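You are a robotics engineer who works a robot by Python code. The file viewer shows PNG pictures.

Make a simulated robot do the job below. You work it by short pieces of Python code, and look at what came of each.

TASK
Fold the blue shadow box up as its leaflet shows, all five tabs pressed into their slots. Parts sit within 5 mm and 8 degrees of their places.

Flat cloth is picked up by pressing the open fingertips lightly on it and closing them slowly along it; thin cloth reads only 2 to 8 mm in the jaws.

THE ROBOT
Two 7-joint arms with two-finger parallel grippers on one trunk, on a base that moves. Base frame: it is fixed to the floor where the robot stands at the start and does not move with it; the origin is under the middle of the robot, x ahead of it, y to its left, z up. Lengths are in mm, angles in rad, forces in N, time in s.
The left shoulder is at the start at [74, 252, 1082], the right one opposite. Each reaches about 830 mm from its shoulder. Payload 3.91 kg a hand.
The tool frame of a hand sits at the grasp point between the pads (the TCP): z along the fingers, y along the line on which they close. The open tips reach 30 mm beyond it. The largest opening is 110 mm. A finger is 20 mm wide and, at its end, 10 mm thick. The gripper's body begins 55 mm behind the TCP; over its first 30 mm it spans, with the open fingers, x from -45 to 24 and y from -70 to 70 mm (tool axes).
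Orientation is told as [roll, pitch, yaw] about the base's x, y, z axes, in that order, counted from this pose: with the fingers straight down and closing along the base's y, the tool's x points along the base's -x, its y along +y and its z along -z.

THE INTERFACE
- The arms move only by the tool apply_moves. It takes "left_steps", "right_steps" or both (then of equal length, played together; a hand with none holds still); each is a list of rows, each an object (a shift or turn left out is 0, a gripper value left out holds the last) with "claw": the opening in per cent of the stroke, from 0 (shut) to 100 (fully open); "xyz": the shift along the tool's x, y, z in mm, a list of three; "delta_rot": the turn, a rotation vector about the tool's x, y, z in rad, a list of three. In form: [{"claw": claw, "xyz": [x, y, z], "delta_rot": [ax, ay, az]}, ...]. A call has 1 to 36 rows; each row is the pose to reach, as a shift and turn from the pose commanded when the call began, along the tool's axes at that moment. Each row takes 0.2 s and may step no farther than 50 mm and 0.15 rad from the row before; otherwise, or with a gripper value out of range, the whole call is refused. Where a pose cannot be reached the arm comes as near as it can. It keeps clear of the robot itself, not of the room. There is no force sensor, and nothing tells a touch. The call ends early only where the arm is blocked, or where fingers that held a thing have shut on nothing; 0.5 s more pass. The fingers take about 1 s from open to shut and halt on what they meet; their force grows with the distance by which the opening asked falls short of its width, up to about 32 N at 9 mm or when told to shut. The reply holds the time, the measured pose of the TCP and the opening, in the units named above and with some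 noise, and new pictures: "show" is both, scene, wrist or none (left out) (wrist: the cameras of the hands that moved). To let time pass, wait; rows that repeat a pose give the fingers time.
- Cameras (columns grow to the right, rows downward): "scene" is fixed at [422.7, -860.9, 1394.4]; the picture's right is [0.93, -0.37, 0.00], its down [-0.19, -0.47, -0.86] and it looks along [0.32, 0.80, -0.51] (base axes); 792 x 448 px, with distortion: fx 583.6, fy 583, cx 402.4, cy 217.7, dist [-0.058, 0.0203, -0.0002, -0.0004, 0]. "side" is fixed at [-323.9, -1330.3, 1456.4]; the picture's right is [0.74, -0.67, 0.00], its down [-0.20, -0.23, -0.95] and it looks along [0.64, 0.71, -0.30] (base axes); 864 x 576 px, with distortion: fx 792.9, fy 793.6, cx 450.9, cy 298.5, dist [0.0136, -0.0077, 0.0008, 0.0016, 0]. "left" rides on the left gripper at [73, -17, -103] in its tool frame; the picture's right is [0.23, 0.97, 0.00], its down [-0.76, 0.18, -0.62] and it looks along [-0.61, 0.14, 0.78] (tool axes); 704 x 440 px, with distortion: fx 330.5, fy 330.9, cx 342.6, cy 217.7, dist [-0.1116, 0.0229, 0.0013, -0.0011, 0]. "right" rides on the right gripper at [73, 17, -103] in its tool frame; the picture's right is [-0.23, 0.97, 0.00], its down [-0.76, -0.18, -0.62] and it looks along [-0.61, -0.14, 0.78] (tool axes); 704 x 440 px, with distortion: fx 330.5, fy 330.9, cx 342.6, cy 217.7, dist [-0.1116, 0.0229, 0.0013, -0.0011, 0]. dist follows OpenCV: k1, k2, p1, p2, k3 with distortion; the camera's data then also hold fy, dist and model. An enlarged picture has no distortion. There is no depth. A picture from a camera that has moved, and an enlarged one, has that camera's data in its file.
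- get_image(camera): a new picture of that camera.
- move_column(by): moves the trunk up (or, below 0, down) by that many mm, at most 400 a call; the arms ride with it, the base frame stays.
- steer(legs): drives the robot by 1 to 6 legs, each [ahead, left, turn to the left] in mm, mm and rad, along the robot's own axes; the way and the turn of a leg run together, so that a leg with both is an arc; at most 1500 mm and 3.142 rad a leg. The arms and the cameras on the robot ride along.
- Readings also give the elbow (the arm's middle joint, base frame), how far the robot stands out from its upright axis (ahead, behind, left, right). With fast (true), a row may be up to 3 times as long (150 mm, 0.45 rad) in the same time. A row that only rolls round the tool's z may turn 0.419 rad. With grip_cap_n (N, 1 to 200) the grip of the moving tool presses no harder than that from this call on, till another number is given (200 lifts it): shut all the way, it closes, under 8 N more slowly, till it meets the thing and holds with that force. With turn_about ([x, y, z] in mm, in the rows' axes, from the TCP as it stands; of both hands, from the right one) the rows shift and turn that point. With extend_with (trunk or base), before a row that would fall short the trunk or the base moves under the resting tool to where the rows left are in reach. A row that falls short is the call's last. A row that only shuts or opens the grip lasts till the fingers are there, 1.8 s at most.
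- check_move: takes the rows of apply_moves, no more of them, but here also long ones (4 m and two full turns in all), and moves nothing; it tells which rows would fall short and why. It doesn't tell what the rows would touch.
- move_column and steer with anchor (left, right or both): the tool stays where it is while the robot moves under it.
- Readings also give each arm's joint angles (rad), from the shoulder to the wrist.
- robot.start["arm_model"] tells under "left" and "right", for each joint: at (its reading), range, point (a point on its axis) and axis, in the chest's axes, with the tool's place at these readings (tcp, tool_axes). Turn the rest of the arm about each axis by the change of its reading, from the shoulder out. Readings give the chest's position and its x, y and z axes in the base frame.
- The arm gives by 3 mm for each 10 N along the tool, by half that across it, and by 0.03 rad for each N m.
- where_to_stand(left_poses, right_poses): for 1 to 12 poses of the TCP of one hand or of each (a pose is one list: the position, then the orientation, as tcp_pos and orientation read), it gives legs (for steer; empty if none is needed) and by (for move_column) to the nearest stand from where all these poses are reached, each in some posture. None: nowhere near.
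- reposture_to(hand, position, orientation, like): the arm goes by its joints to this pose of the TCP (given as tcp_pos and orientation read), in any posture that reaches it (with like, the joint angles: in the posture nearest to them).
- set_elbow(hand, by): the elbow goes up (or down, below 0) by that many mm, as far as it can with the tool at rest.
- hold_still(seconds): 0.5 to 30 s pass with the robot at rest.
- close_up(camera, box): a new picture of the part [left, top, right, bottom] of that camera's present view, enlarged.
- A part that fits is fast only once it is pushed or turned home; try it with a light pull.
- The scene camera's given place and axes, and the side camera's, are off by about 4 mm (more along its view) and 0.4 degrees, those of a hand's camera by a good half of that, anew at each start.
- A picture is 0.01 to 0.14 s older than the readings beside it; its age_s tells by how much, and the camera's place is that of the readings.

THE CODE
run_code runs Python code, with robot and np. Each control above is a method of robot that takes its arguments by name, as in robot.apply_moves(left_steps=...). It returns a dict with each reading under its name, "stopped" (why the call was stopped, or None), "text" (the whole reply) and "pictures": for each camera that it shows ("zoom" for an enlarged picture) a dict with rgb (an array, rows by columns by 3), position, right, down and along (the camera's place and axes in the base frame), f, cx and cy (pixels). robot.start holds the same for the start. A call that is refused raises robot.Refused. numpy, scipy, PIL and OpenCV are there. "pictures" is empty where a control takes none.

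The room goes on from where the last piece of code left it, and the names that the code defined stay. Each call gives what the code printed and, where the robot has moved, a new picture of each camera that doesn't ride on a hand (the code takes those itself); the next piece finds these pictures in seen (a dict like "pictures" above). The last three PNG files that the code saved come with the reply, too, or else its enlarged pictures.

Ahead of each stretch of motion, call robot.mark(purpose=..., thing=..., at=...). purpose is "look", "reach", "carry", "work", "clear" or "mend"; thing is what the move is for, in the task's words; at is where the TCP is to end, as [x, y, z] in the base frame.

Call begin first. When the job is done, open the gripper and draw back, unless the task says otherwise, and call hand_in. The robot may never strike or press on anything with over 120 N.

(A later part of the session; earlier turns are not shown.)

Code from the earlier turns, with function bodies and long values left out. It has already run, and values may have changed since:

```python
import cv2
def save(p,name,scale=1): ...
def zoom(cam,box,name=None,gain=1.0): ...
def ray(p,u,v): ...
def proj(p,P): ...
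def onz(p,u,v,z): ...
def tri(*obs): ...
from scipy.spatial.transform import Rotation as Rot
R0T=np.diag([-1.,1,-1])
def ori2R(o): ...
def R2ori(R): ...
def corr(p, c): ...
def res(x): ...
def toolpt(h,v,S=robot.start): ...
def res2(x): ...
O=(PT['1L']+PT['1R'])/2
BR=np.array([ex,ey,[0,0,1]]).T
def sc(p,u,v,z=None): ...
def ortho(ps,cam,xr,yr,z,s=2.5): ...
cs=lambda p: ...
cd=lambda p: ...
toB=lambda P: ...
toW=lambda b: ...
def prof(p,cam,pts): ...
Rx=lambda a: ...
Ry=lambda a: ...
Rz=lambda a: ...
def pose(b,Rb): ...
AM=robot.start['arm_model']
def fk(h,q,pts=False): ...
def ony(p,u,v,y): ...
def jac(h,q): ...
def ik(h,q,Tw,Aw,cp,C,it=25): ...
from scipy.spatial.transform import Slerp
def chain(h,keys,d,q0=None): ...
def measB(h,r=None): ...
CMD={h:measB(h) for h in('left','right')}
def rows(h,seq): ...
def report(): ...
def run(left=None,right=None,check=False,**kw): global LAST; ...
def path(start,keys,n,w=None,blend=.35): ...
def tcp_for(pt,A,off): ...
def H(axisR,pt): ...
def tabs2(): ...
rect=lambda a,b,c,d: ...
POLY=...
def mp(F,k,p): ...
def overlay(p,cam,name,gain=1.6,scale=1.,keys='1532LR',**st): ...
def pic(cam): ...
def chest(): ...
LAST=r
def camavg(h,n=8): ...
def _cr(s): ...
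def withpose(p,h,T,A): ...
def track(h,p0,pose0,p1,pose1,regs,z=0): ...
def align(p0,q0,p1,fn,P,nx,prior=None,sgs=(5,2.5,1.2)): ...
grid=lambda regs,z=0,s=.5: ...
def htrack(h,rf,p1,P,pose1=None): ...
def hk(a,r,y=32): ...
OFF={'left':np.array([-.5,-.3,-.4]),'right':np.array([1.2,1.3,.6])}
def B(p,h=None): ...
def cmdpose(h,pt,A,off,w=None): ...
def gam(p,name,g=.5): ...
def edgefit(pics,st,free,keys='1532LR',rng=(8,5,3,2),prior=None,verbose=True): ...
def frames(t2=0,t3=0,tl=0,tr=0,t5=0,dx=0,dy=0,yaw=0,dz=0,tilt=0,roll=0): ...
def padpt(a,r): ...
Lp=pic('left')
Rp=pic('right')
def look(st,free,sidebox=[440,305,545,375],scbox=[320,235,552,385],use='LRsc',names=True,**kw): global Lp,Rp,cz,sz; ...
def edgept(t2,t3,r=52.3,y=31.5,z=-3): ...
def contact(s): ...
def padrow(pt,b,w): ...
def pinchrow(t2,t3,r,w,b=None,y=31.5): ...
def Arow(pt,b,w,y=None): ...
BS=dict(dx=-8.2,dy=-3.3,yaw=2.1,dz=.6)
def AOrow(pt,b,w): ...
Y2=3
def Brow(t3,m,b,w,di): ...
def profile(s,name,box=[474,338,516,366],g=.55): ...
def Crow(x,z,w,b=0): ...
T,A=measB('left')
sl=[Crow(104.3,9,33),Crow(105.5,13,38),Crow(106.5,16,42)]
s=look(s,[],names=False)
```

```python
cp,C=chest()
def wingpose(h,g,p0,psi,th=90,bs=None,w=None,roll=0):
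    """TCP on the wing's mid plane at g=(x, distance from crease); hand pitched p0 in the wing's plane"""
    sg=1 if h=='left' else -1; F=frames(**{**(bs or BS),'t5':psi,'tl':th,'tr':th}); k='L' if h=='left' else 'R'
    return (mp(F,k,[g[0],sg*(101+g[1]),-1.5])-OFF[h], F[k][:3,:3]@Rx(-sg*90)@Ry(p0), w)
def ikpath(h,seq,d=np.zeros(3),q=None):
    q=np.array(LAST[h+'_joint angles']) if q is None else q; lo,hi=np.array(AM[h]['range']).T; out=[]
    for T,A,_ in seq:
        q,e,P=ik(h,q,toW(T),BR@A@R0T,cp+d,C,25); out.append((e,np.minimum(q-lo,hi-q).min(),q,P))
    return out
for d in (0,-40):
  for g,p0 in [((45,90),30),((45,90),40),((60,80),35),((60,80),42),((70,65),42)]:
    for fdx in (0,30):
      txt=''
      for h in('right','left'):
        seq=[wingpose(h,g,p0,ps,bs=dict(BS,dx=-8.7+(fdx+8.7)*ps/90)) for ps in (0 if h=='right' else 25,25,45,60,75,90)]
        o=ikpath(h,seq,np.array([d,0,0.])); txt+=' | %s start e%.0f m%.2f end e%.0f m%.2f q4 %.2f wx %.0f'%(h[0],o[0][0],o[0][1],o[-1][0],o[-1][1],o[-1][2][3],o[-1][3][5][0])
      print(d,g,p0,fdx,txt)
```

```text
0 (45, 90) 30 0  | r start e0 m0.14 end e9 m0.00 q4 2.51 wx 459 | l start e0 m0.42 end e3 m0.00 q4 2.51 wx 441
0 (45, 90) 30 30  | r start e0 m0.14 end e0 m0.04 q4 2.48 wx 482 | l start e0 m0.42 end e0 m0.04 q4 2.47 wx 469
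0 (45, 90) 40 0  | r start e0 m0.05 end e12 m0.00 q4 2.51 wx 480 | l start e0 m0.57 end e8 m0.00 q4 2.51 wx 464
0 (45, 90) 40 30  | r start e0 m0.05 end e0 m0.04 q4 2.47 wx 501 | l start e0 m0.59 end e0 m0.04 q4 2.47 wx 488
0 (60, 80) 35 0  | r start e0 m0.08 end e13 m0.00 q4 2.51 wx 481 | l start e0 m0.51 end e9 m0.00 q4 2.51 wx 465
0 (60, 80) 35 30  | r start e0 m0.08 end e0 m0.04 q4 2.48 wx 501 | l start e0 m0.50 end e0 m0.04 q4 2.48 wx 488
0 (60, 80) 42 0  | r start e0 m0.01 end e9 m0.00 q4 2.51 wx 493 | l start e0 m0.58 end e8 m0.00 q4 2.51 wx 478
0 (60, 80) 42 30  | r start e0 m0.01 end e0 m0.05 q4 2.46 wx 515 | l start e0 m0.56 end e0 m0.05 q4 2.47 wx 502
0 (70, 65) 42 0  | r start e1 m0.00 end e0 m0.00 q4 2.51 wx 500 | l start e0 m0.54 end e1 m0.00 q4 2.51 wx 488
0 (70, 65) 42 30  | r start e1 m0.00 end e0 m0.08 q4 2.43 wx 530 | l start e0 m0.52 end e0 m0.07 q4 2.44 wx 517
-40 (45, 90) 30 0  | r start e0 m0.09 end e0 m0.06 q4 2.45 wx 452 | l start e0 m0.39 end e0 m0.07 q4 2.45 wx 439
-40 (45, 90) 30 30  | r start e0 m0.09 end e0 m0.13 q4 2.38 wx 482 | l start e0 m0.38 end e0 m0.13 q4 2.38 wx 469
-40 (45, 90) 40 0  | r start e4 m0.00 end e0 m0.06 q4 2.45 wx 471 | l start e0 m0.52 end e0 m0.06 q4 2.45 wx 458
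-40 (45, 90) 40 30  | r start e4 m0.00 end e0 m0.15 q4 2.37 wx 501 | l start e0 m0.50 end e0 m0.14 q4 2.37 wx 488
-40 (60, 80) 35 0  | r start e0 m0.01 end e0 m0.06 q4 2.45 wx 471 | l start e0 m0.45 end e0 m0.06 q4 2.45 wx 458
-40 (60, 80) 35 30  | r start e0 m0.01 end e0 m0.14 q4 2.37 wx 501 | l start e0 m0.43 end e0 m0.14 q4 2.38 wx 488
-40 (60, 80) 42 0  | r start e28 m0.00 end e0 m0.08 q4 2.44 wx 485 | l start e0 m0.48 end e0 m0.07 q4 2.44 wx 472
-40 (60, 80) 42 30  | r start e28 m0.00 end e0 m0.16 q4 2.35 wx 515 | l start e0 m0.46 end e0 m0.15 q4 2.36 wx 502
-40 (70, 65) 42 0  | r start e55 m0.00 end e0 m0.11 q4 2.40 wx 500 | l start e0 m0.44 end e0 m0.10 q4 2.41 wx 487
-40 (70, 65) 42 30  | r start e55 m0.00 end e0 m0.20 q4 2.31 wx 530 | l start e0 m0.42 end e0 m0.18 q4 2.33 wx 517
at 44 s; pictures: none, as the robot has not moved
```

```python
BS=dict(dx=-8.7,dy=-3.2,yaw=2.3,dz=.6); RF=dict(t2=135,t3=90); OFF['left']=np.array([-.4,0,0.])
def roofrow(st,z=10.8,w=None,x=105.5):
    F=frames(**st); A=F['5'][:3,:3]@Rz(-90); return (tcp_for(mp(F,'5',[x,Y2,z])-OFF['left'],A,[0,0,30]),A,w)
mix=lambda a,b,u:{k:a.get(k,0)*(1-u)+b.get(k,0)*u for k in {**a,**b}}
UP=dict(dx=-7,dy=6,yaw=.5,dz=.6,tilt=9.5)
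sl=[roofrow(BS,14,40)]*4+[roofrow(BS,12,38),roofrow(BS,10.8,36),roofrow(BS,10.8,0),roofrow(BS,10.8,0),roofrow(BS,10.8,0),roofrow(BS,10.8,0)]+[roofrow(mix(BS,UP,u),10.8,0) for u in(.1,.35,.65,.9,1)]
AW=Rx(25)@Ry(12); WW=70
hov=tcp_for([40,-222,55],AW,[0,-WW/2,30]); T0=CMD['right'][0]
sr=path(CMD['right'],[(T0+[-12,-8,32],CMD['right'][1]),(T0+[-15,-110,62],Rx(5)@Ry(-36)),(hov,AW)],15,[106,106]+[WW]*13)
run(left=sl,right=sr,check=True)
```

```text
every row is in reach
at 44 s; pictures: scene, side
```

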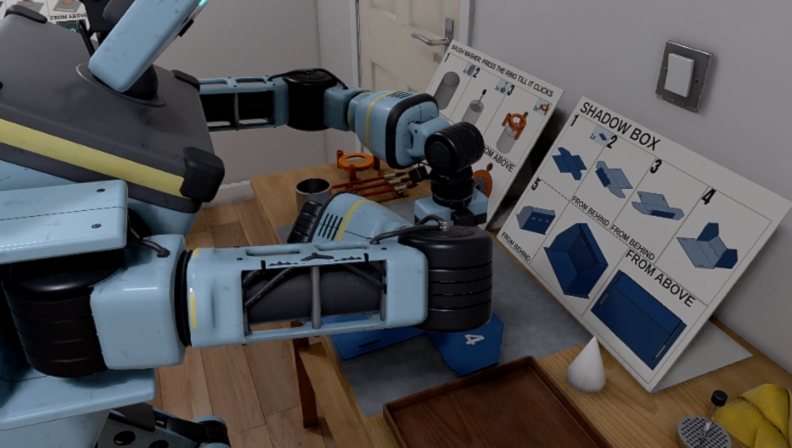

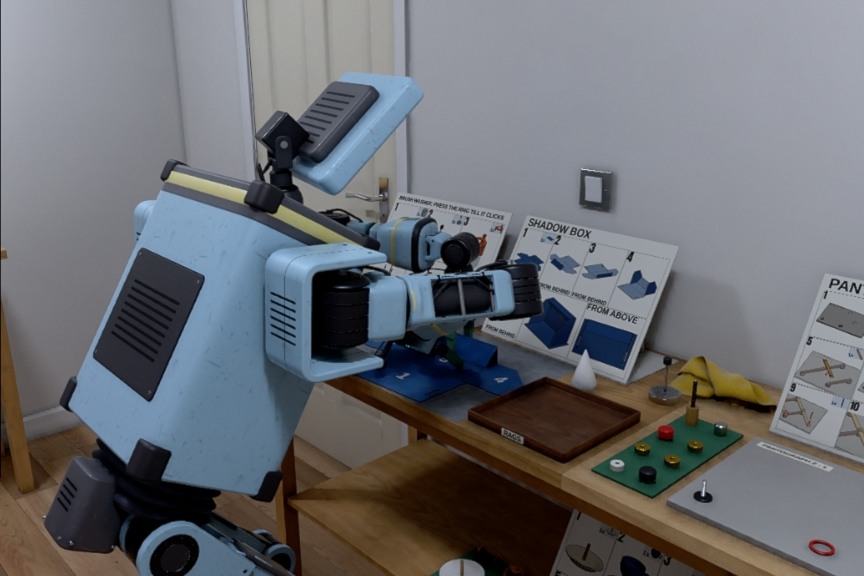

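```python
sl=[roofrow(BS,z,w) for z,w in[(15,42),(14,42),(13,42),(12,38),(11,38),(10.8,0),(10.8,0),(10.8,0),(10.8,0),(10.8,0)]]+[roofrow(mix(BS,UP,u),10.8,0) for u in(.1,.35,.65,.9,1)]
robot.mark(purpose='reach',thing='right wing 4 of the shadow box',at=list(toW(sr[-1][0])))
r=run(left=sl,right=sr,grip_cap_n=12)
s=look({**UP,**RF},['dx','dy','yaw','tilt','t5','roll','tr'],sidebox=[380,290,560,410],rng=(16,10,6,3,2)); overlay(cz,'scene','b.png',1.8,**s)
print('wing tip',mp(frames(**s),'R',[45,-216,-3]))
```

```text
t 47.7 stopped: stopped in row 15 (left hand): the held thing left the tool; the commanded pose is now the measured one
left at [88.9 10.8 76.9] err [ 0.5  0.9 -2.8] rot err [-0.2  0.7  0.4] w 15.4 q [2.06, 0.26, -1.57, 1.52, 1.38, -1.52, -0.26]
right at [  45.7 -199.    96.3] err [-0.5  3.7 -0.1] rot err [-0.1 -1.2 -0.3] w 70.7 q [2.1, 0.8, -1.61, 1.64, 2.0, -1.36, 0.7]
t: 47.7
left_tcp_pos: [787.7, -115.9, 879.3]
left_orientation: [0.153, -0.004, -1.524]
left_grip_width: 15.4
left_joint angles: [2.065, 0.255, -1.567, 1.515, 1.382, -1.517, -0.26]
left_elbow: [638.3, 167.3, 1070.7]
right_tcp_pos: [751.0, -326.9, 898.7]
right_orientation: [0.442, 0.168, 0.114]
right_grip_width: 70.7
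right_joint angles: [2.096, 0.805, -1.607, 1.635, 2.005, -1.365, 0.696]
right_elbow: [559.5, -611.3, 1078.3]
left joints allow a turn about the tool's z of: [2.618, -3.316]
right joints allow a turn about the tool's z of: [2.618, -3.665]
trunk travel left (down, up): [-349.0, 165.0]
robot x, y, heading: [232.7, -144.2, 0.004]
stands out: [613.0, 306.0, 367.0, 540.0]
chest position: [290.7, -140.2, 1095.8]
chest axes: [[0.8591, -0.0012, -0.5118], [0.0013, 1.0, 0.0], [0.5118, -0.0007, 0.8591]]
stopped in row 15 (left hand): the held thing left the tool; the commanded pose is now the measured one
{'dx': -14.02, 'dy': 3.46, 'yaw': 1.19, 'dz': 0.6, 'tilt': 6.45, 't2': 135, 't3': 90, 't5': 7.17, 'roll': 0.5, 'tr': -8.16} [107, 128, 112, 61] med 0.56
wing tip [  37.6 -210.     5.1]
at 48 s; pictures: scene, side, a.png, c.png, b.png
```

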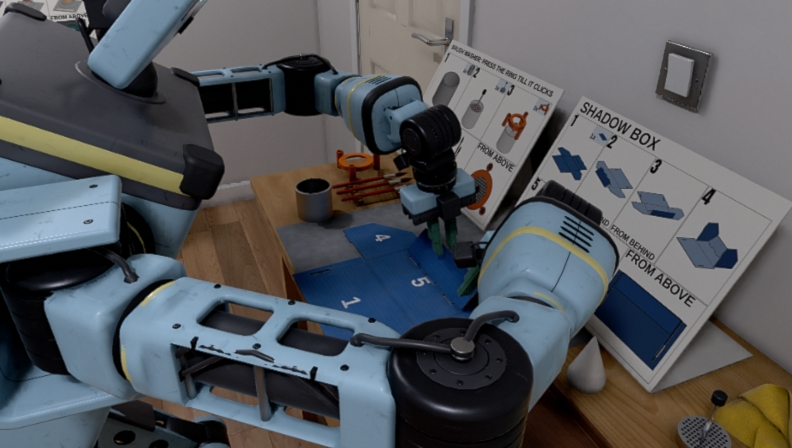

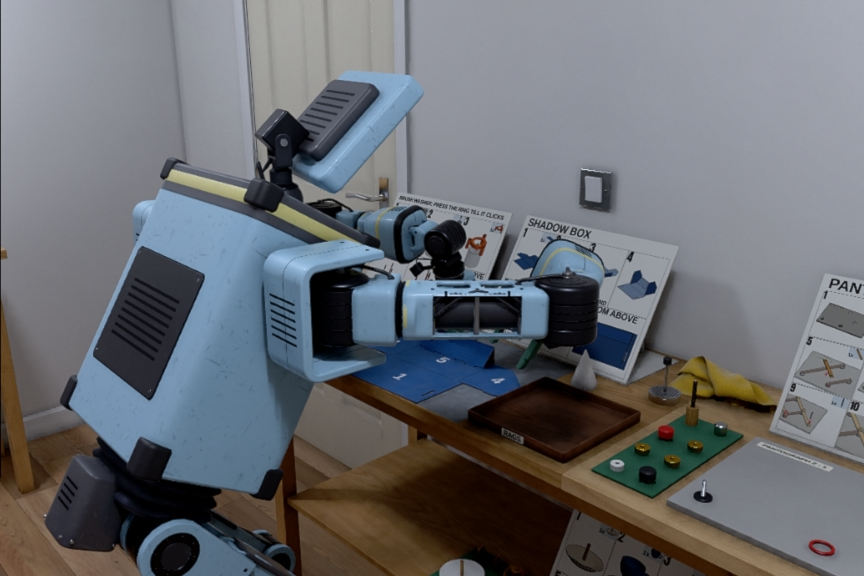

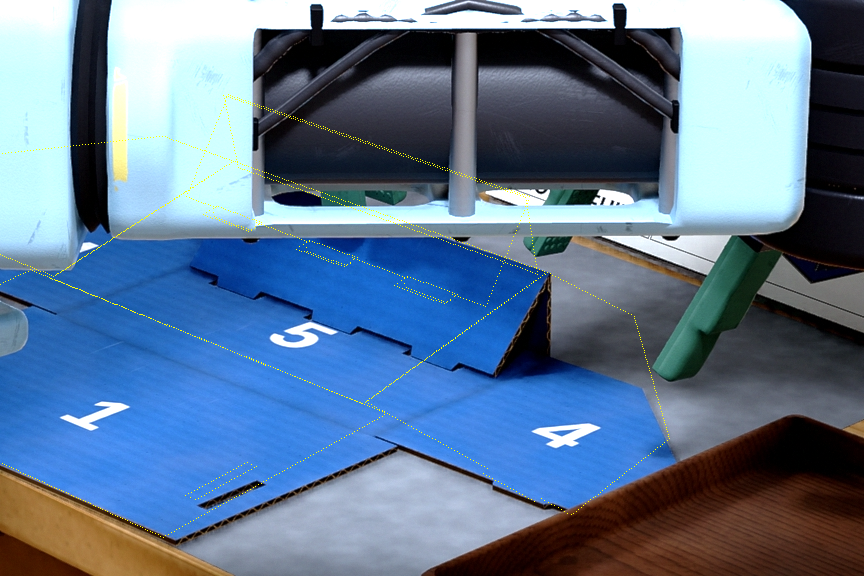

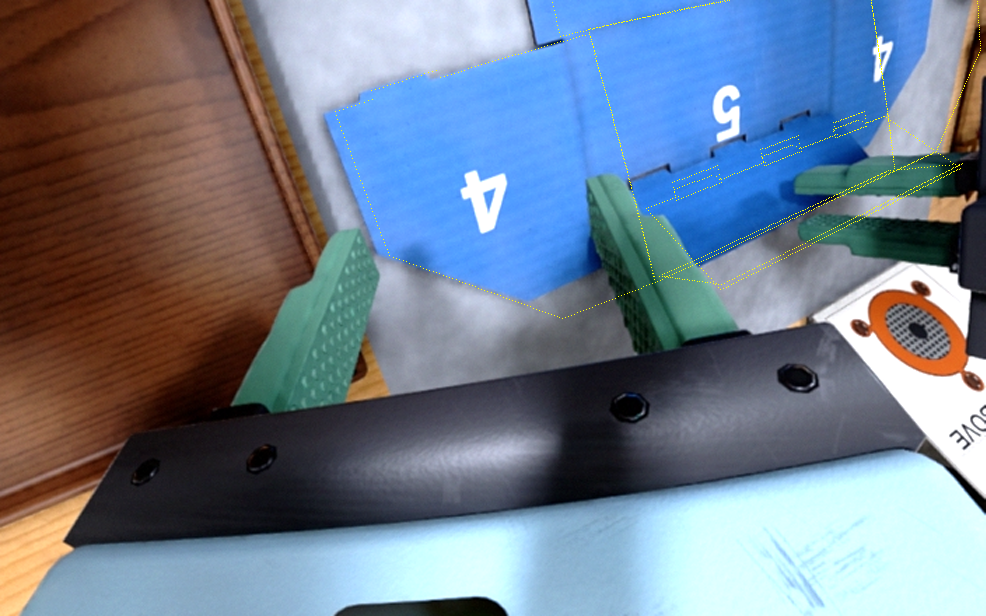

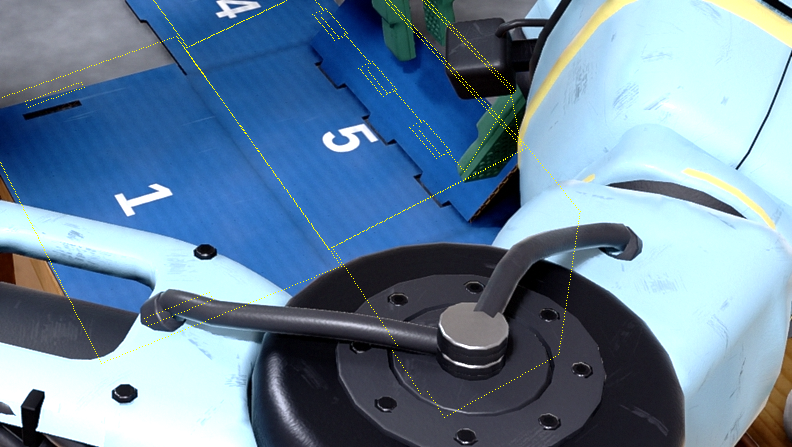

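```python
CMD={h:measB(h) for h in('left','right')}
s=look({**BS,**RF,'dy':0},['dx','dy','yaw'],sidebox=[380,290,560,410],scbox=[280,205,552,365],keys='15LR',rng=(24,16,10,6,3,2)); overlay(cz,'scene','b.png',1.8,**s); overlay(Lp,'left','a.png',1.6,1.4,**s)
```

```text
{'dx': -16.02, 'dy': -1.35, 'yaw': 2.29, 'dz': 0.6, 't2': 135, 't3': 90} [104, 169, 244, 244] med 0.21
at 48 s; pictures: c.png, b.png, a.png
```

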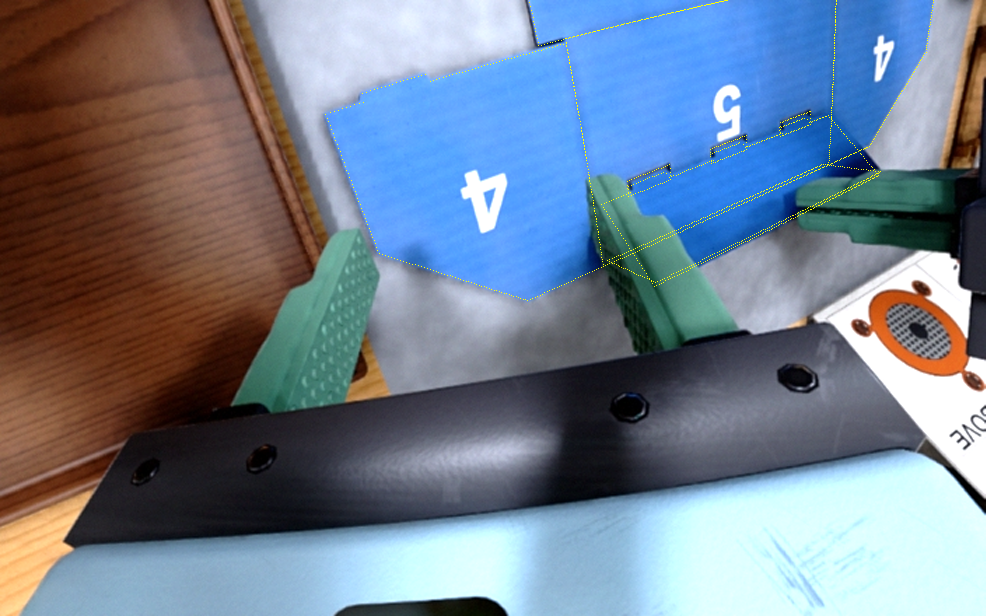

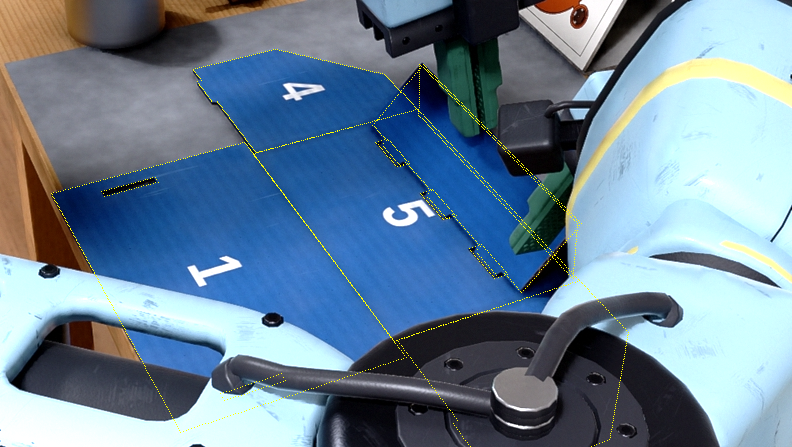

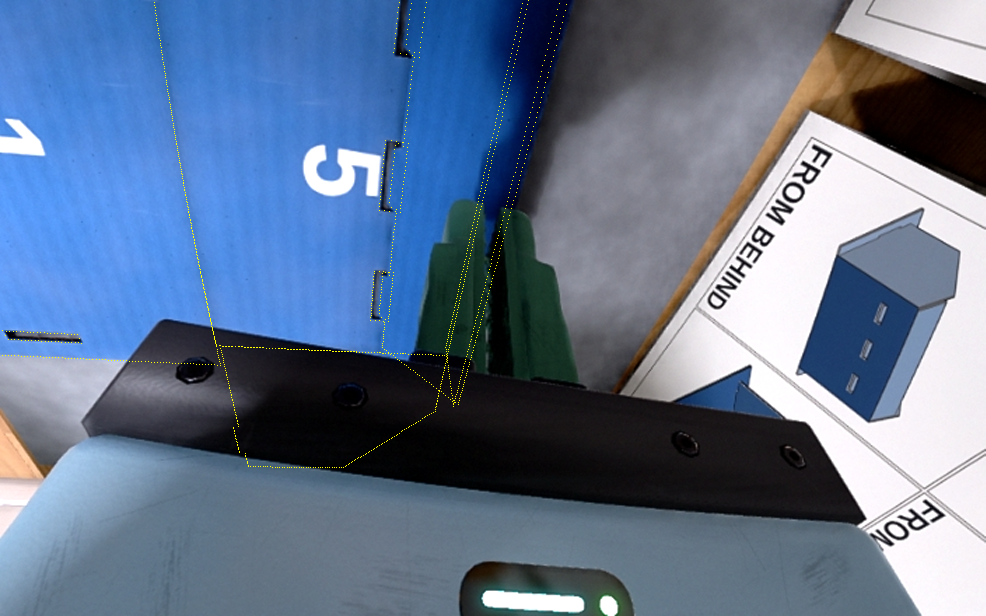

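```python
BS=dict(dx=-16.,dy=-1.35,yaw=2.29,dz=.6); OFF={'left':np.zeros(3),'right':np.zeros(3)}
SG={'left':1,'right':-1}; XW=36
def wrow(h,y,z,b,w,x=XW,p=0):
    sg=SG[h]; return cmdpose(h,[x,sg*y,z],Rx(-sg*b)@Ry(p),[0,sg*w/2,30],w)
WW=90; TB=3
eL=wrow('left',220,10,TB,WW); eR=wrow('right',220,10,TB,WW); T0,A0=CMD['left']
mid=Slerp([0,1],Rot.from_matrix([A0,eL[1]]))
sl=path(CMD['left'],[(T0+[-8,12,22],mid(.08).as_matrix()),(eL[0]+[12,-25,35],mid(.85).as_matrix()),eL],15,[20,40]+[WW]*13)
sr=path(CMD['right'],[eR],15,WW)
run(left=sl,right=sr,check=True)
robot.mark(purpose='reach',thing='wings 4 of the shadow box',at=list(toW(eL[0])))
r=run(left=sl,right=sr,grip_cap_n=200)
s=look({**BS,**RF},['dx','dy','yaw'],sidebox=[380,290,560,410],scbox=[280,205,552,365],keys='15LR')
for h,p in(('left',Lp),('right',Rp)): edgefit([(withpose(p,h,*CMD[h]),h)],s,['dx','dy','dz'],keys='15LR')
```

```text
every row is in reach
t 52.4 stopped: None
left at [ 13.1 177.8  45.8] err [0.1 1.2 2.9] rot err [ 0.  -0.2 -0.3] w 89.9 q [1.92, 0.8, -1.48, 1.97, 1.44, -1.52, 1.23]
right at [  27.  -177.8   41.6] err [-0.  -1.4 -1.3] rot err [-0.1 -0.  -0.3] w 90.2 q [2.14, 0.68, -1.77, 1.84, 1.57, -1.35, 1.09]
{'dx': -16.05, 'dy': -1.09, 'yaw': 2.4, 'dz': 0.6, 't2': 135, 't3': 90} [68, 136, 223, 198] med 0.18
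{'dx': -15.74, 'dy': -1.78, 'yaw': 2.4, 'dz': -1.51, 't2': 135, 't3': 90} [137] med 0.09
{'dx': -16.1, 'dy': 0.19, 'yaw': 2.4, 'dz': 3.12, 't2': 135, 't3': 90} [135] med 0.10
at 52 s; pictures: scene, side, a.png, b.png, c.png
```

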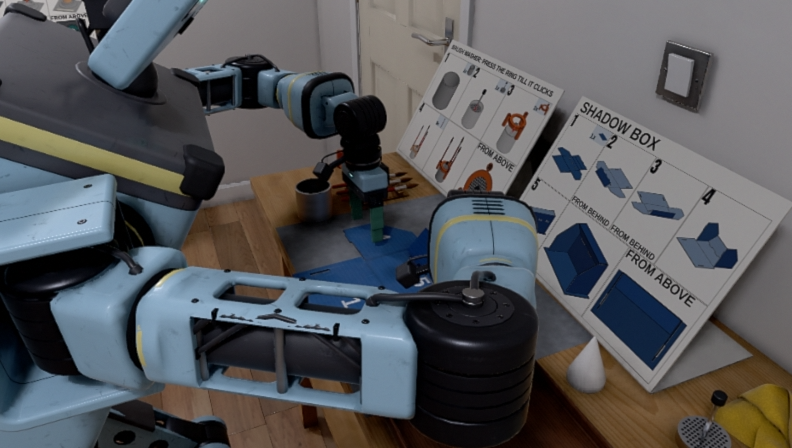

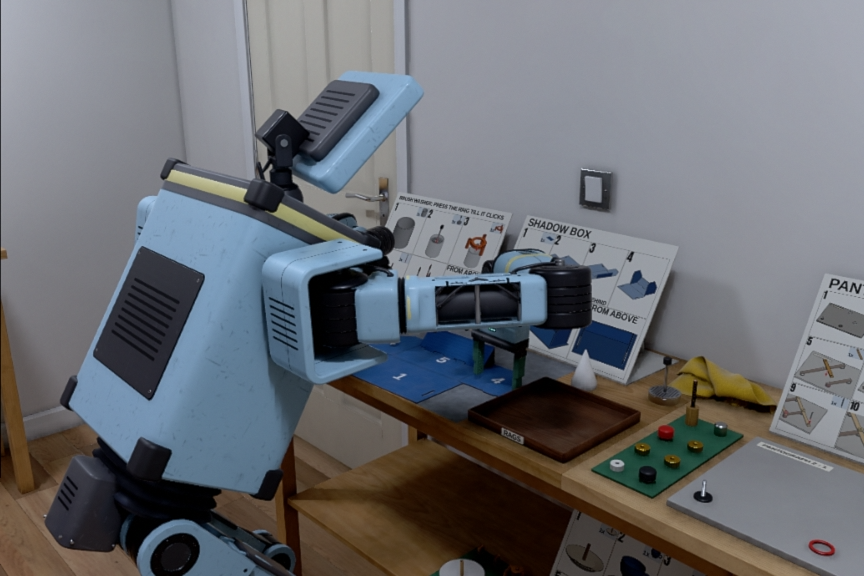

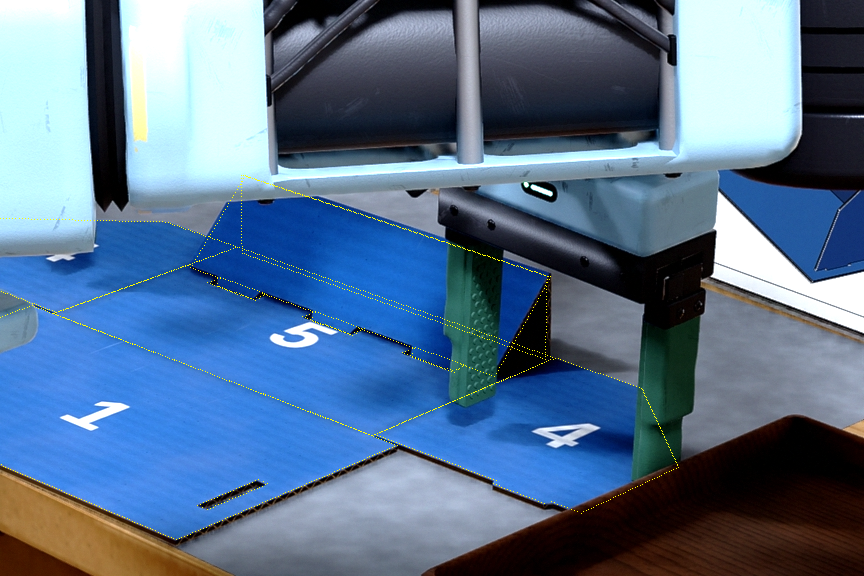

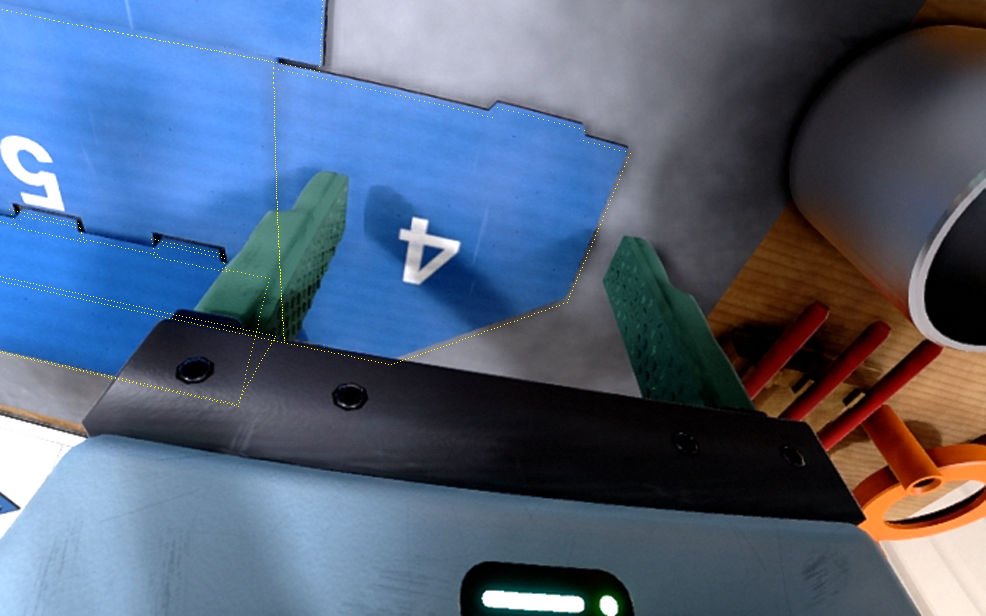

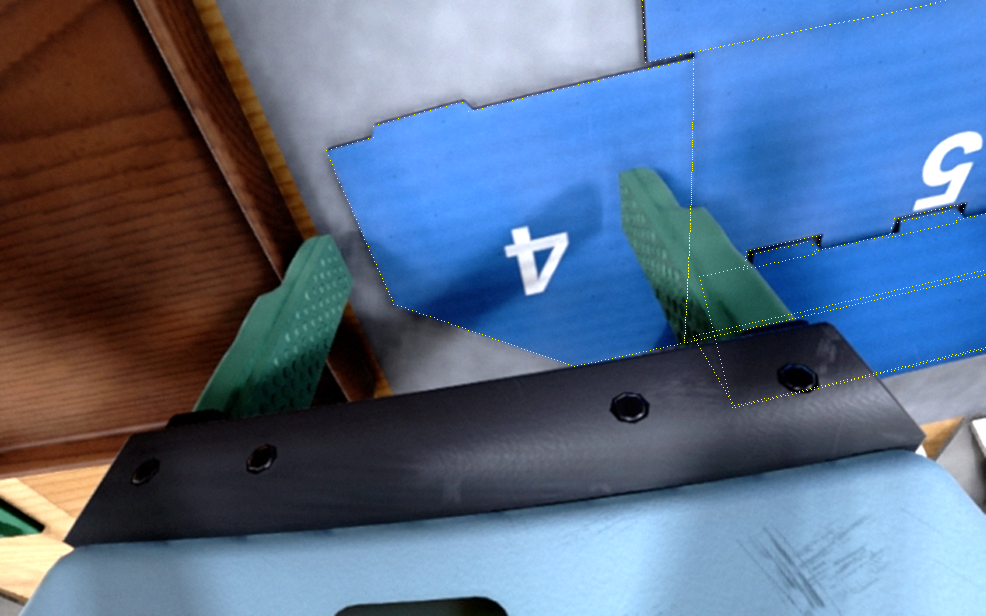

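```python
BS=dict(dx=-16.,dy=-1.15,yaw=2.38,dz=.6); OFF={'left':np.array([0,.9,2.4]),'right':np.array([0,-1.4,-1.9])}
ROFF={'left':Rz(.3)@Ry(.15),'right':Rz(.3)}
def wrow(h,y,z,b,w,x=XW,p=0):
    sg=SG[h]; T,A,w=cmdpose(h,[x,sg*y,z],Rx(-sg*b)@Ry(p),[0,sg*w/2,30],w); return (T,ROFF[h]@A,w)
pts=[(219.3,4),(218.5,-1.5),(217.8,-3.6),(215.5,-3.6),(212.5,-3.6)]
sl=[wrow('left',y,z,TB,WW) for y,z in pts]; sr=[wrow('right',y,z,TB,WW) for y,z in pts]
robot.mark(purpose='reach',thing='wings 4 of the shadow box',at=list(toW(sl[-1][0])))
r=run(left=sl,right=sr)
gam(zoom('left',[380,140,500,215]),'a.png',.6); gam(zoom('right',[185,140,305,215]),'b.png',.6)
for h in('left','right'):
    T,A=measB(h); print(h,(np.linalg.inv(frames(**BS)['1'])@np.r_[T+A@R0T@np.array([0,SG[h]*LAST[h+'_grip_width']/2,30]),1])[:3])
```

```text
t 53.7 stopped: None
left at [ 13.  171.2  29.9] err [0.  2.8 3. ] rot err [1.  0.  0.1] w 91.0 q [1.9, 0.77, -1.5, 1.95, 1.41, -1.52, 1.26]
right at [  27.2 -168.7   30.4] err [ 0.2 -1.5 -0.8] rot err [-0.4 -0.1 -0.4] w 91.0 q [2.15, 0.66, -1.8, 1.83, 1.57, -1.32, 1.1]
left [ 35.7 215.4  -2.3]
right [  36.1 -213.3   -2.2]
at 54 s; pictures: scene, side, a.png, b.png
```

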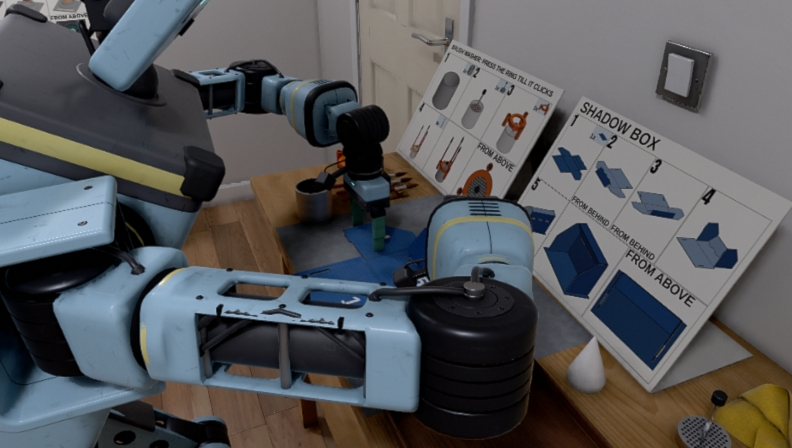

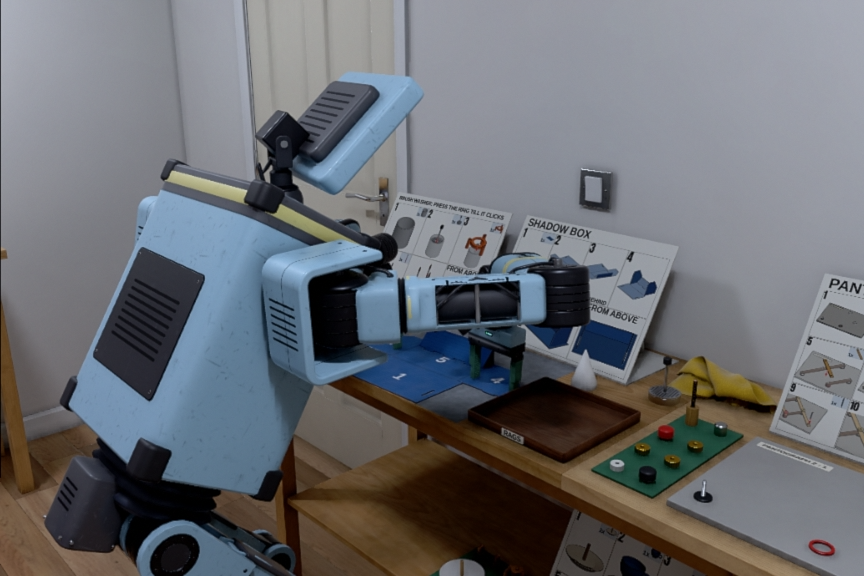

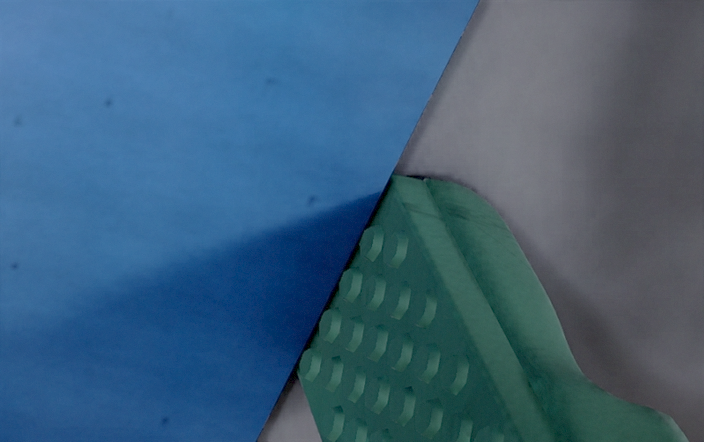

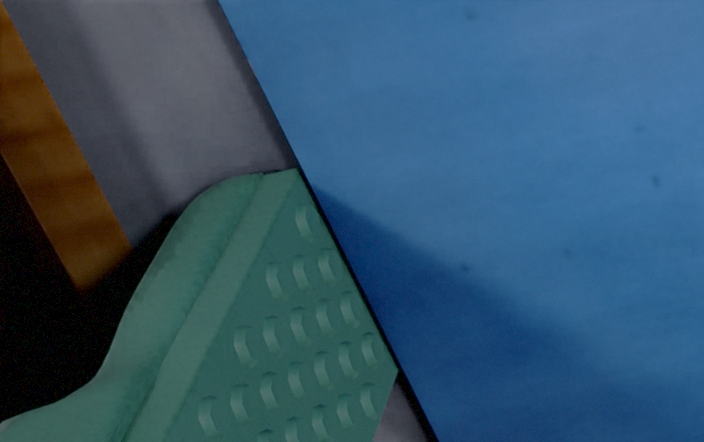

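```python
def arcpt(a,r): a=np.radians(a); return (101+r*np.cos(a),-1.5+r*np.sin(a))
pts=[arcpt(a,r) for a,r in[(-.4,110.7),(2,110.5),(7,110.5),(14,110.4),(23,110.2),(32,110),(41,109.8),(49,109.6),(54,109.6)]]
sl=[wrow('left',y,z,TB,WW) for y,z in pts]; sr=[wrow('right',y,z,TB,WW) for y,z in pts]
robot.mark(purpose='work',thing='wings 4 of the shadow box',at=list(toW(sl[-1][0])))
r=run(left=sl,right=sr)
s=look({**BS,**RF,'tl':54,'tr':54},[],sidebox=[380,290,560,410],scbox=[280,185,552,345],keys='15LR')
```

```text
t 56.0 stopped: None
left at [ 14.2 121.  118.4] err [-0.7 -0.4  0.7] rot err [ 0.1 -0.1 -0.1] w 89.7 q [2.04, 0.63, -1.41, 1.91, 1.57, -1.65, 1.35]
right at [  23.6 -122.7  124.1] err [-1.5 -2.5  2.1] rot err [-0.1 -0.  -0.1] w 90.7 q [2.28, 0.55, -1.7, 1.81, 1.72, -1.45, 1.17]
at 56 s; pictures: scene, side, a.png, b.png, c.png
```

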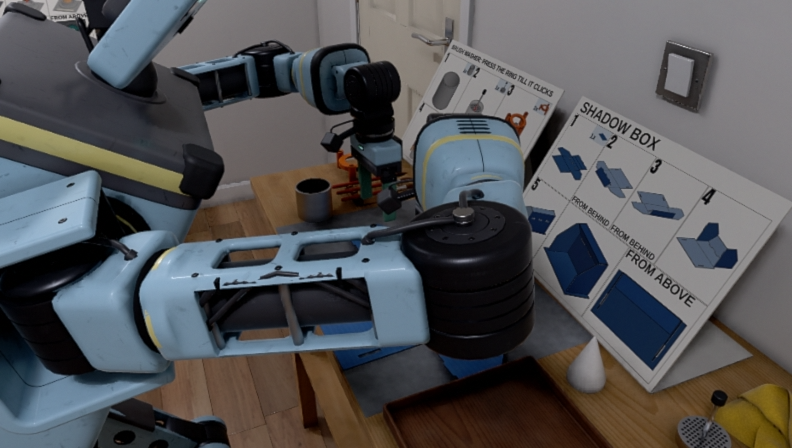

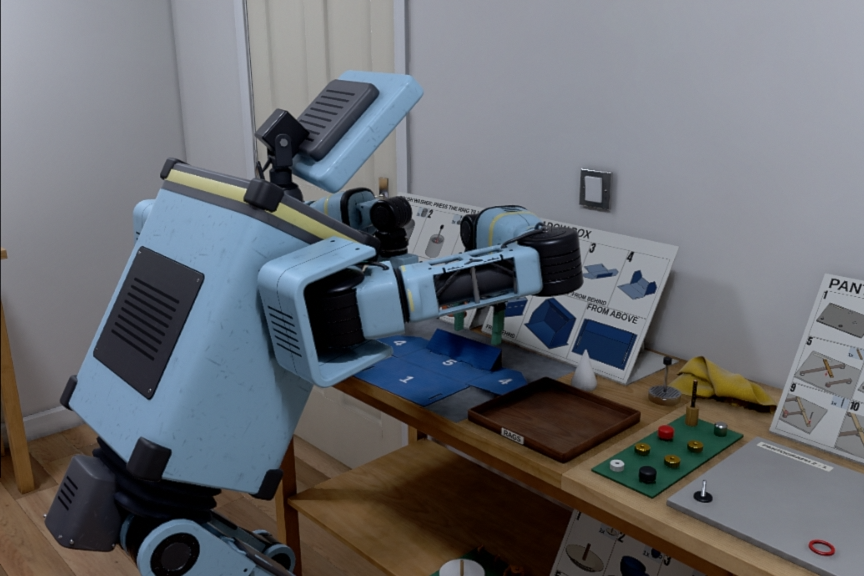

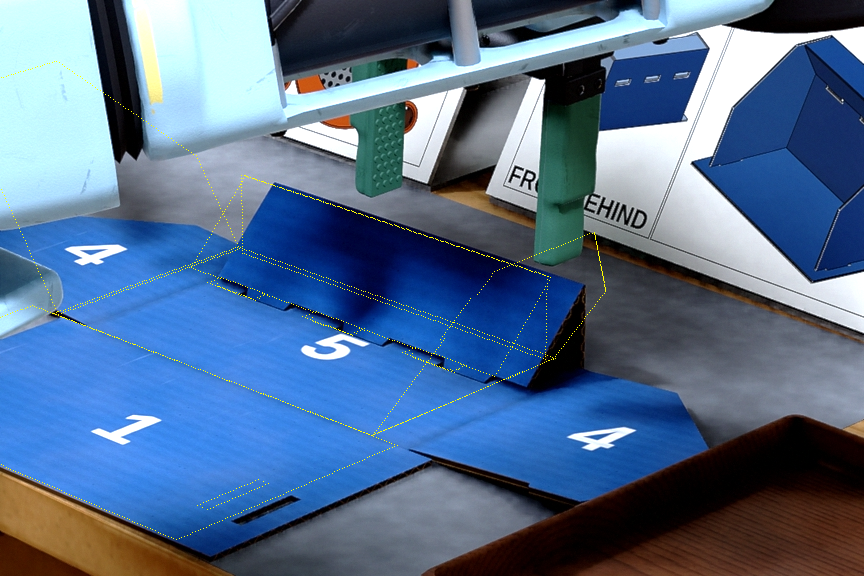

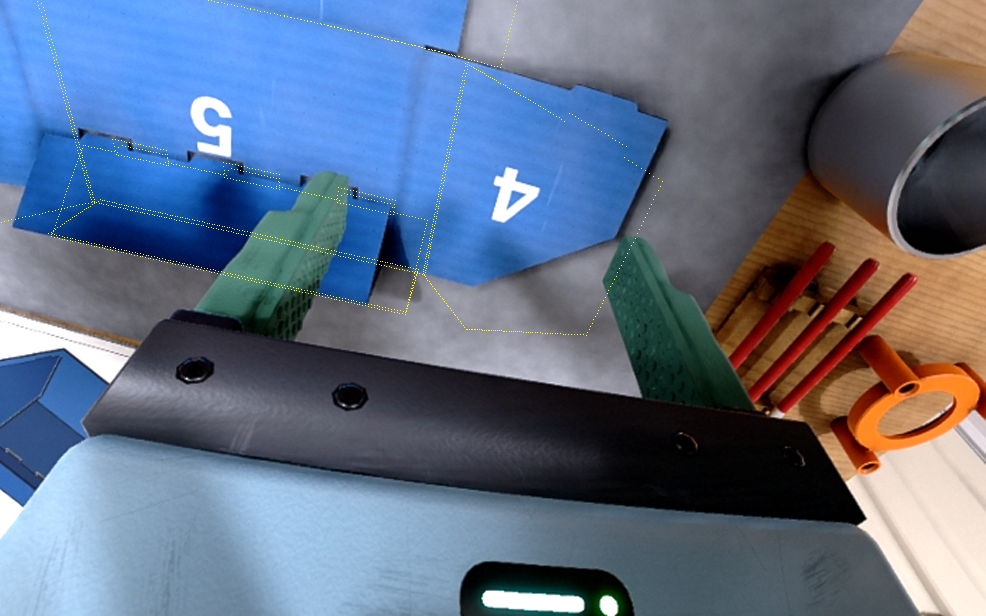

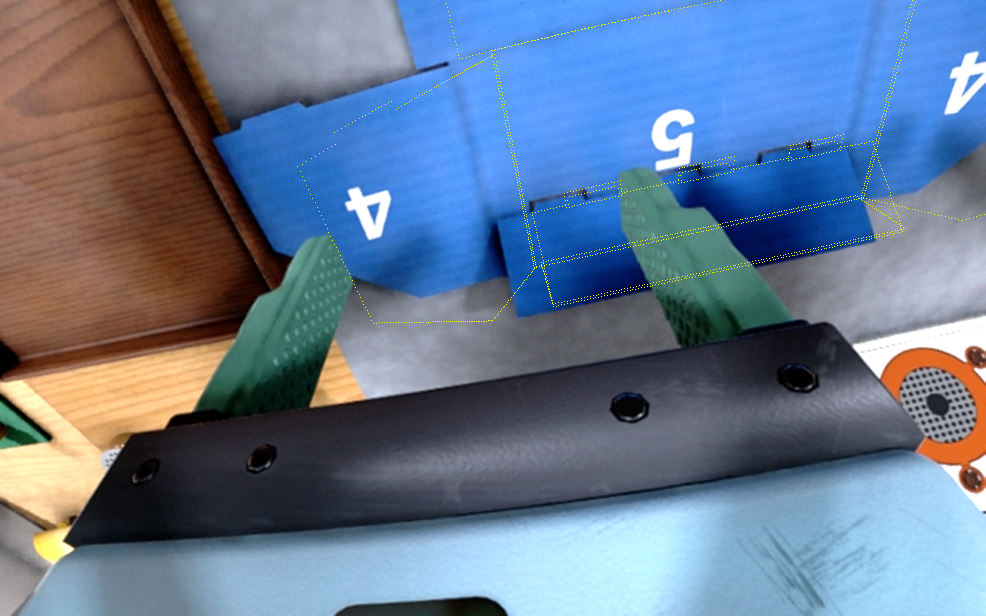

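```python
s=look({**BS,**RF,'dy':-21,'tl':8,'tr':8},['dx','dy','yaw','tl','tr'],sidebox=[380,290,560,410],scbox=[320,270,552,410],keys='15LR',rng=(24,16,10,6,3,2))
F=frames(**s); print('R tip',mp(F,'R',[2,-216,-3]),mp(F,'R',[65,-216,-3]),'L tip',mp(F,'L',[2,216,-3]),mp(F,'L',[65,216,-3]))
gam(zoom('right',[110,60,300,230]),'a.png',.6); gam(zoom('scene',[420,335,540,400]),'b.png',.6)
```

```text
{'dx': -16.11, 'dy': -21.77, 'yaw': 2.51, 'dz': 0.6, 't2': 135, 't3': 90, 'tl': 3.87, 'tr': 4.59} [143, 118, 294, 138] med 0.20
R tip [  -4.7 -237.2    6.8] [  58.3 -234.5    6.8] L tip [-23.6 193.9   5.4] [ 39.4 196.7   5.4]
at 56 s; pictures: c.png, a.png, b.png
```

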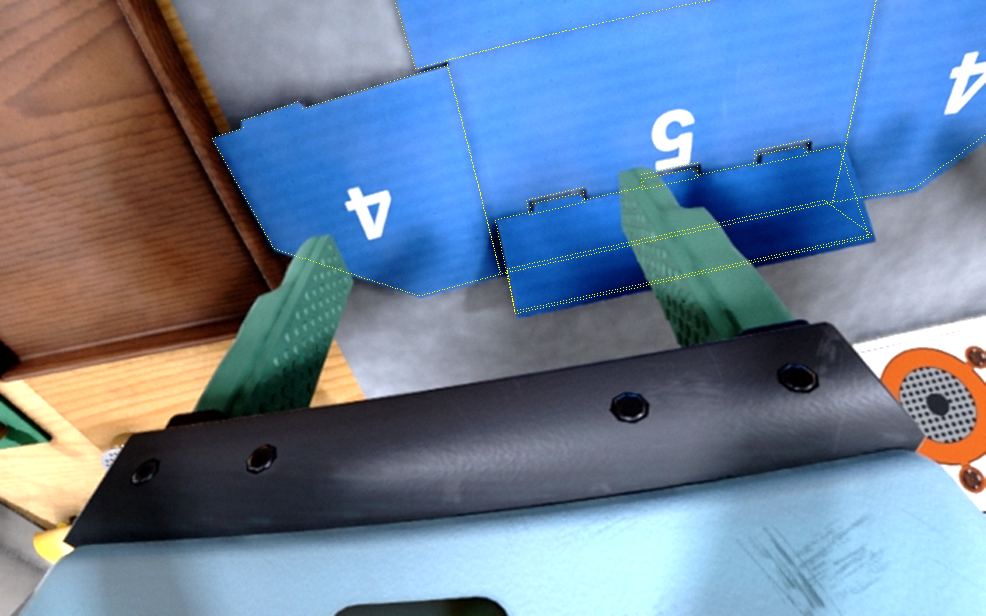

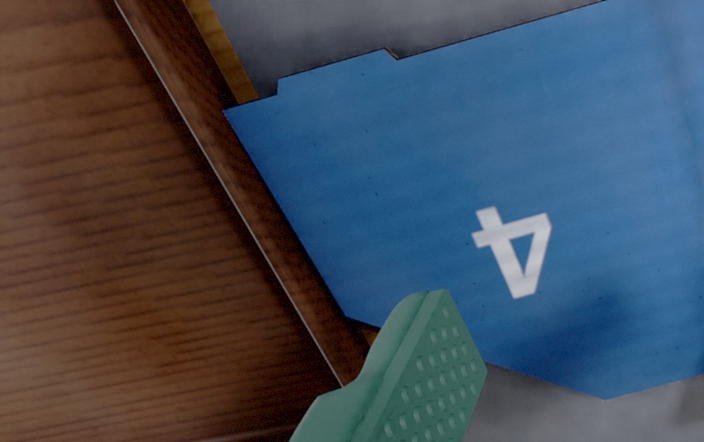

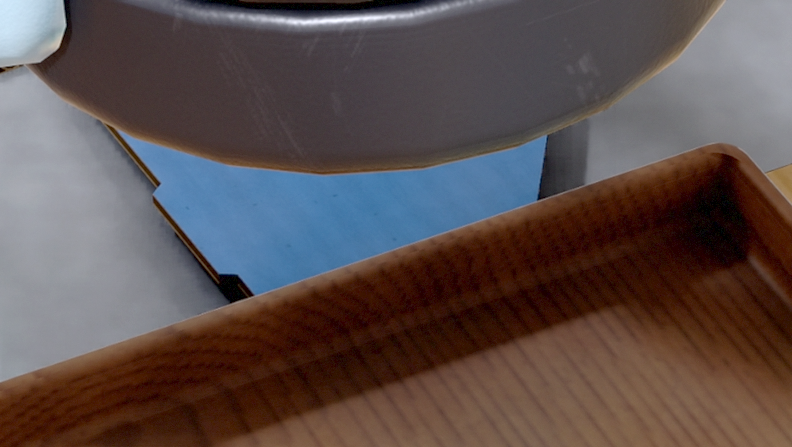

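```python
def offs(s,keys='15LR'):
    o={}
    for h in('left','right'):
        p=pic(h); f=edgefit([(withpose(p,h,CMD[h][0],measB(h)[1]),h)],s,['dx','dy','dz'],keys=keys,verbose=False)
        o[h]=np.array([s[k]-f[k] for k in('dx','dy','dz')]); print(h,'by picture',o[h],'by reading',measB(h)[0]-CMD[h][0],'by camera place',toB(p['position'])-toB(withpose(p,h,CMD[h][0],measB(h)[1])['position']))
    return o
offs(s); print(LAST['text'])
```

```text
left by picture [-1.1 -0.3  1.3] by reading [-0.7 -0.4  0.7] by camera place [-1.1  0.4  0.6]
right by picture [-0.4 -2.5 -0.8] by reading [-1.5 -2.5  2.1] by camera place [-0.7 -1.7  2.1]
t: 56.0
left_tcp_pos: [709.6, -8.0, 920.8]
left_orientation: [-0.05, 0.001, 0.076]
left_grip_width: 89.7
left_joint angles: [2.04, 0.634, -1.41, 1.913, 1.571, -1.653, 1.354]
left_elbow: [593.7, 285.1, 1068.4]
right_tcp_pos: [726.5, -251.3, 926.5]
right_orientation: [0.05, 0.0, 0.076]
right_grip_width: 90.7
right_joint angles: [2.281, 0.55, -1.702, 1.81, 1.724, -1.452, 1.168]
right_elbow: [604.1, -539.7, 1135.2]
left joints allow a turn about the tool's z of: [4.363, -1.571]
right joints allow a turn about the tool's z of: [2.269, -4.189]
trunk travel left (down, up): [-349.0, 165.0]
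robot x, y, heading: [232.7, -144.2, 0.004]
stands out: [542.0, 306.0, 492.0, 466.0]
chest position: [289.7, -139.4, 1096.3]
chest axes: [[0.8593, -0.0011, -0.5115], [0.0013, 1.0, 0.0], [0.5115, -0.0007, 0.8593]]
at 56 s; pictures: none, as the robot has not moved
```

```python
BS=dict(dx=-16.1,dy=-21.8,yaw=2.5,dz=.6); OFF={'left':np.array([-.3,.6,2.0]),'right':np.array([-.2,-1.6,-1.8])}
e=wrow('right',122,-2.7,TB,WW,-22)
sr=path(CMD['right'],[(e[0]+[0,-2,30],e[1]),e],6,WW)+[wrow('right',y,-2.7,TB,WW,-22) for y in(116,107,98,93)]
BS=dict(dx=-16.1,dy=.5,yaw=1.2,dz=.6)
AB=15; WB=70
eR=wrow('right',222,22,AB,WB); eL=wrow('left',224,22,AB,WB)
sr+=path(sr[-1],[(sr[-1][0]+[2,-22,32],sr[-1][1]),eR],7,[WW,WW]+[WB]*5)
sl=[(*CMD['left'],None)]*9+path(CMD['left'],[eL],8,WB)
run(left=sl,right=sr,check=True)
robot.mark(purpose='mend',thing='blue shadow box',at=list(toW(eR[0])))
r=run(left=sl,right=sr)
s=look({**BS,**RF,'tl':4,'tr':4.6},['dx','dy','yaw','tl','tr'],sidebox=[380,290,560,410],scbox=[280,205,552,365],keys='15LR',rng=(24,16,10,6,3,2)); o=offs(s)
```

```text
every row is in reach
t 59.9 stopped: None
left at [ 16.4 198.8  58.2] err [ 0.4  0.2 -0.5] rot err [ 0.   0.  -0.3] w 70.0 q [1.86, 0.94, -1.38, 1.98, 1.56, -1.39, 1.06]
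right at [  22.  -195.5   61.4] err [-2.2 -2.4 -1.1] rot err [-0.2 -0.1  0.2] w 70.6 q [2.13, 0.84, -1.71, 1.88, 1.7, -1.24, 0.95]
{'dx': -14.68, 'dy': -1.79, 'yaw': -0.73, 'dz': 0.6, 't2': 135, 't3': 90, 'tl': 4.42, 'tr': 4.41} [122, 125, 256, 249] med 0.18
left by picture [-0.3 -0.9  1.7] by reading [ 0.4  0.2 -0.5] by camera place [-0.7 -1.   0.5]
right by picture [-1.6 -2.4 -2.6] by reading [-2.2 -2.4 -1.1] by camera place [-2.6 -2.6 -0.8]
at 60 s; pictures: scene, side, a.png, b.png, c.png
```

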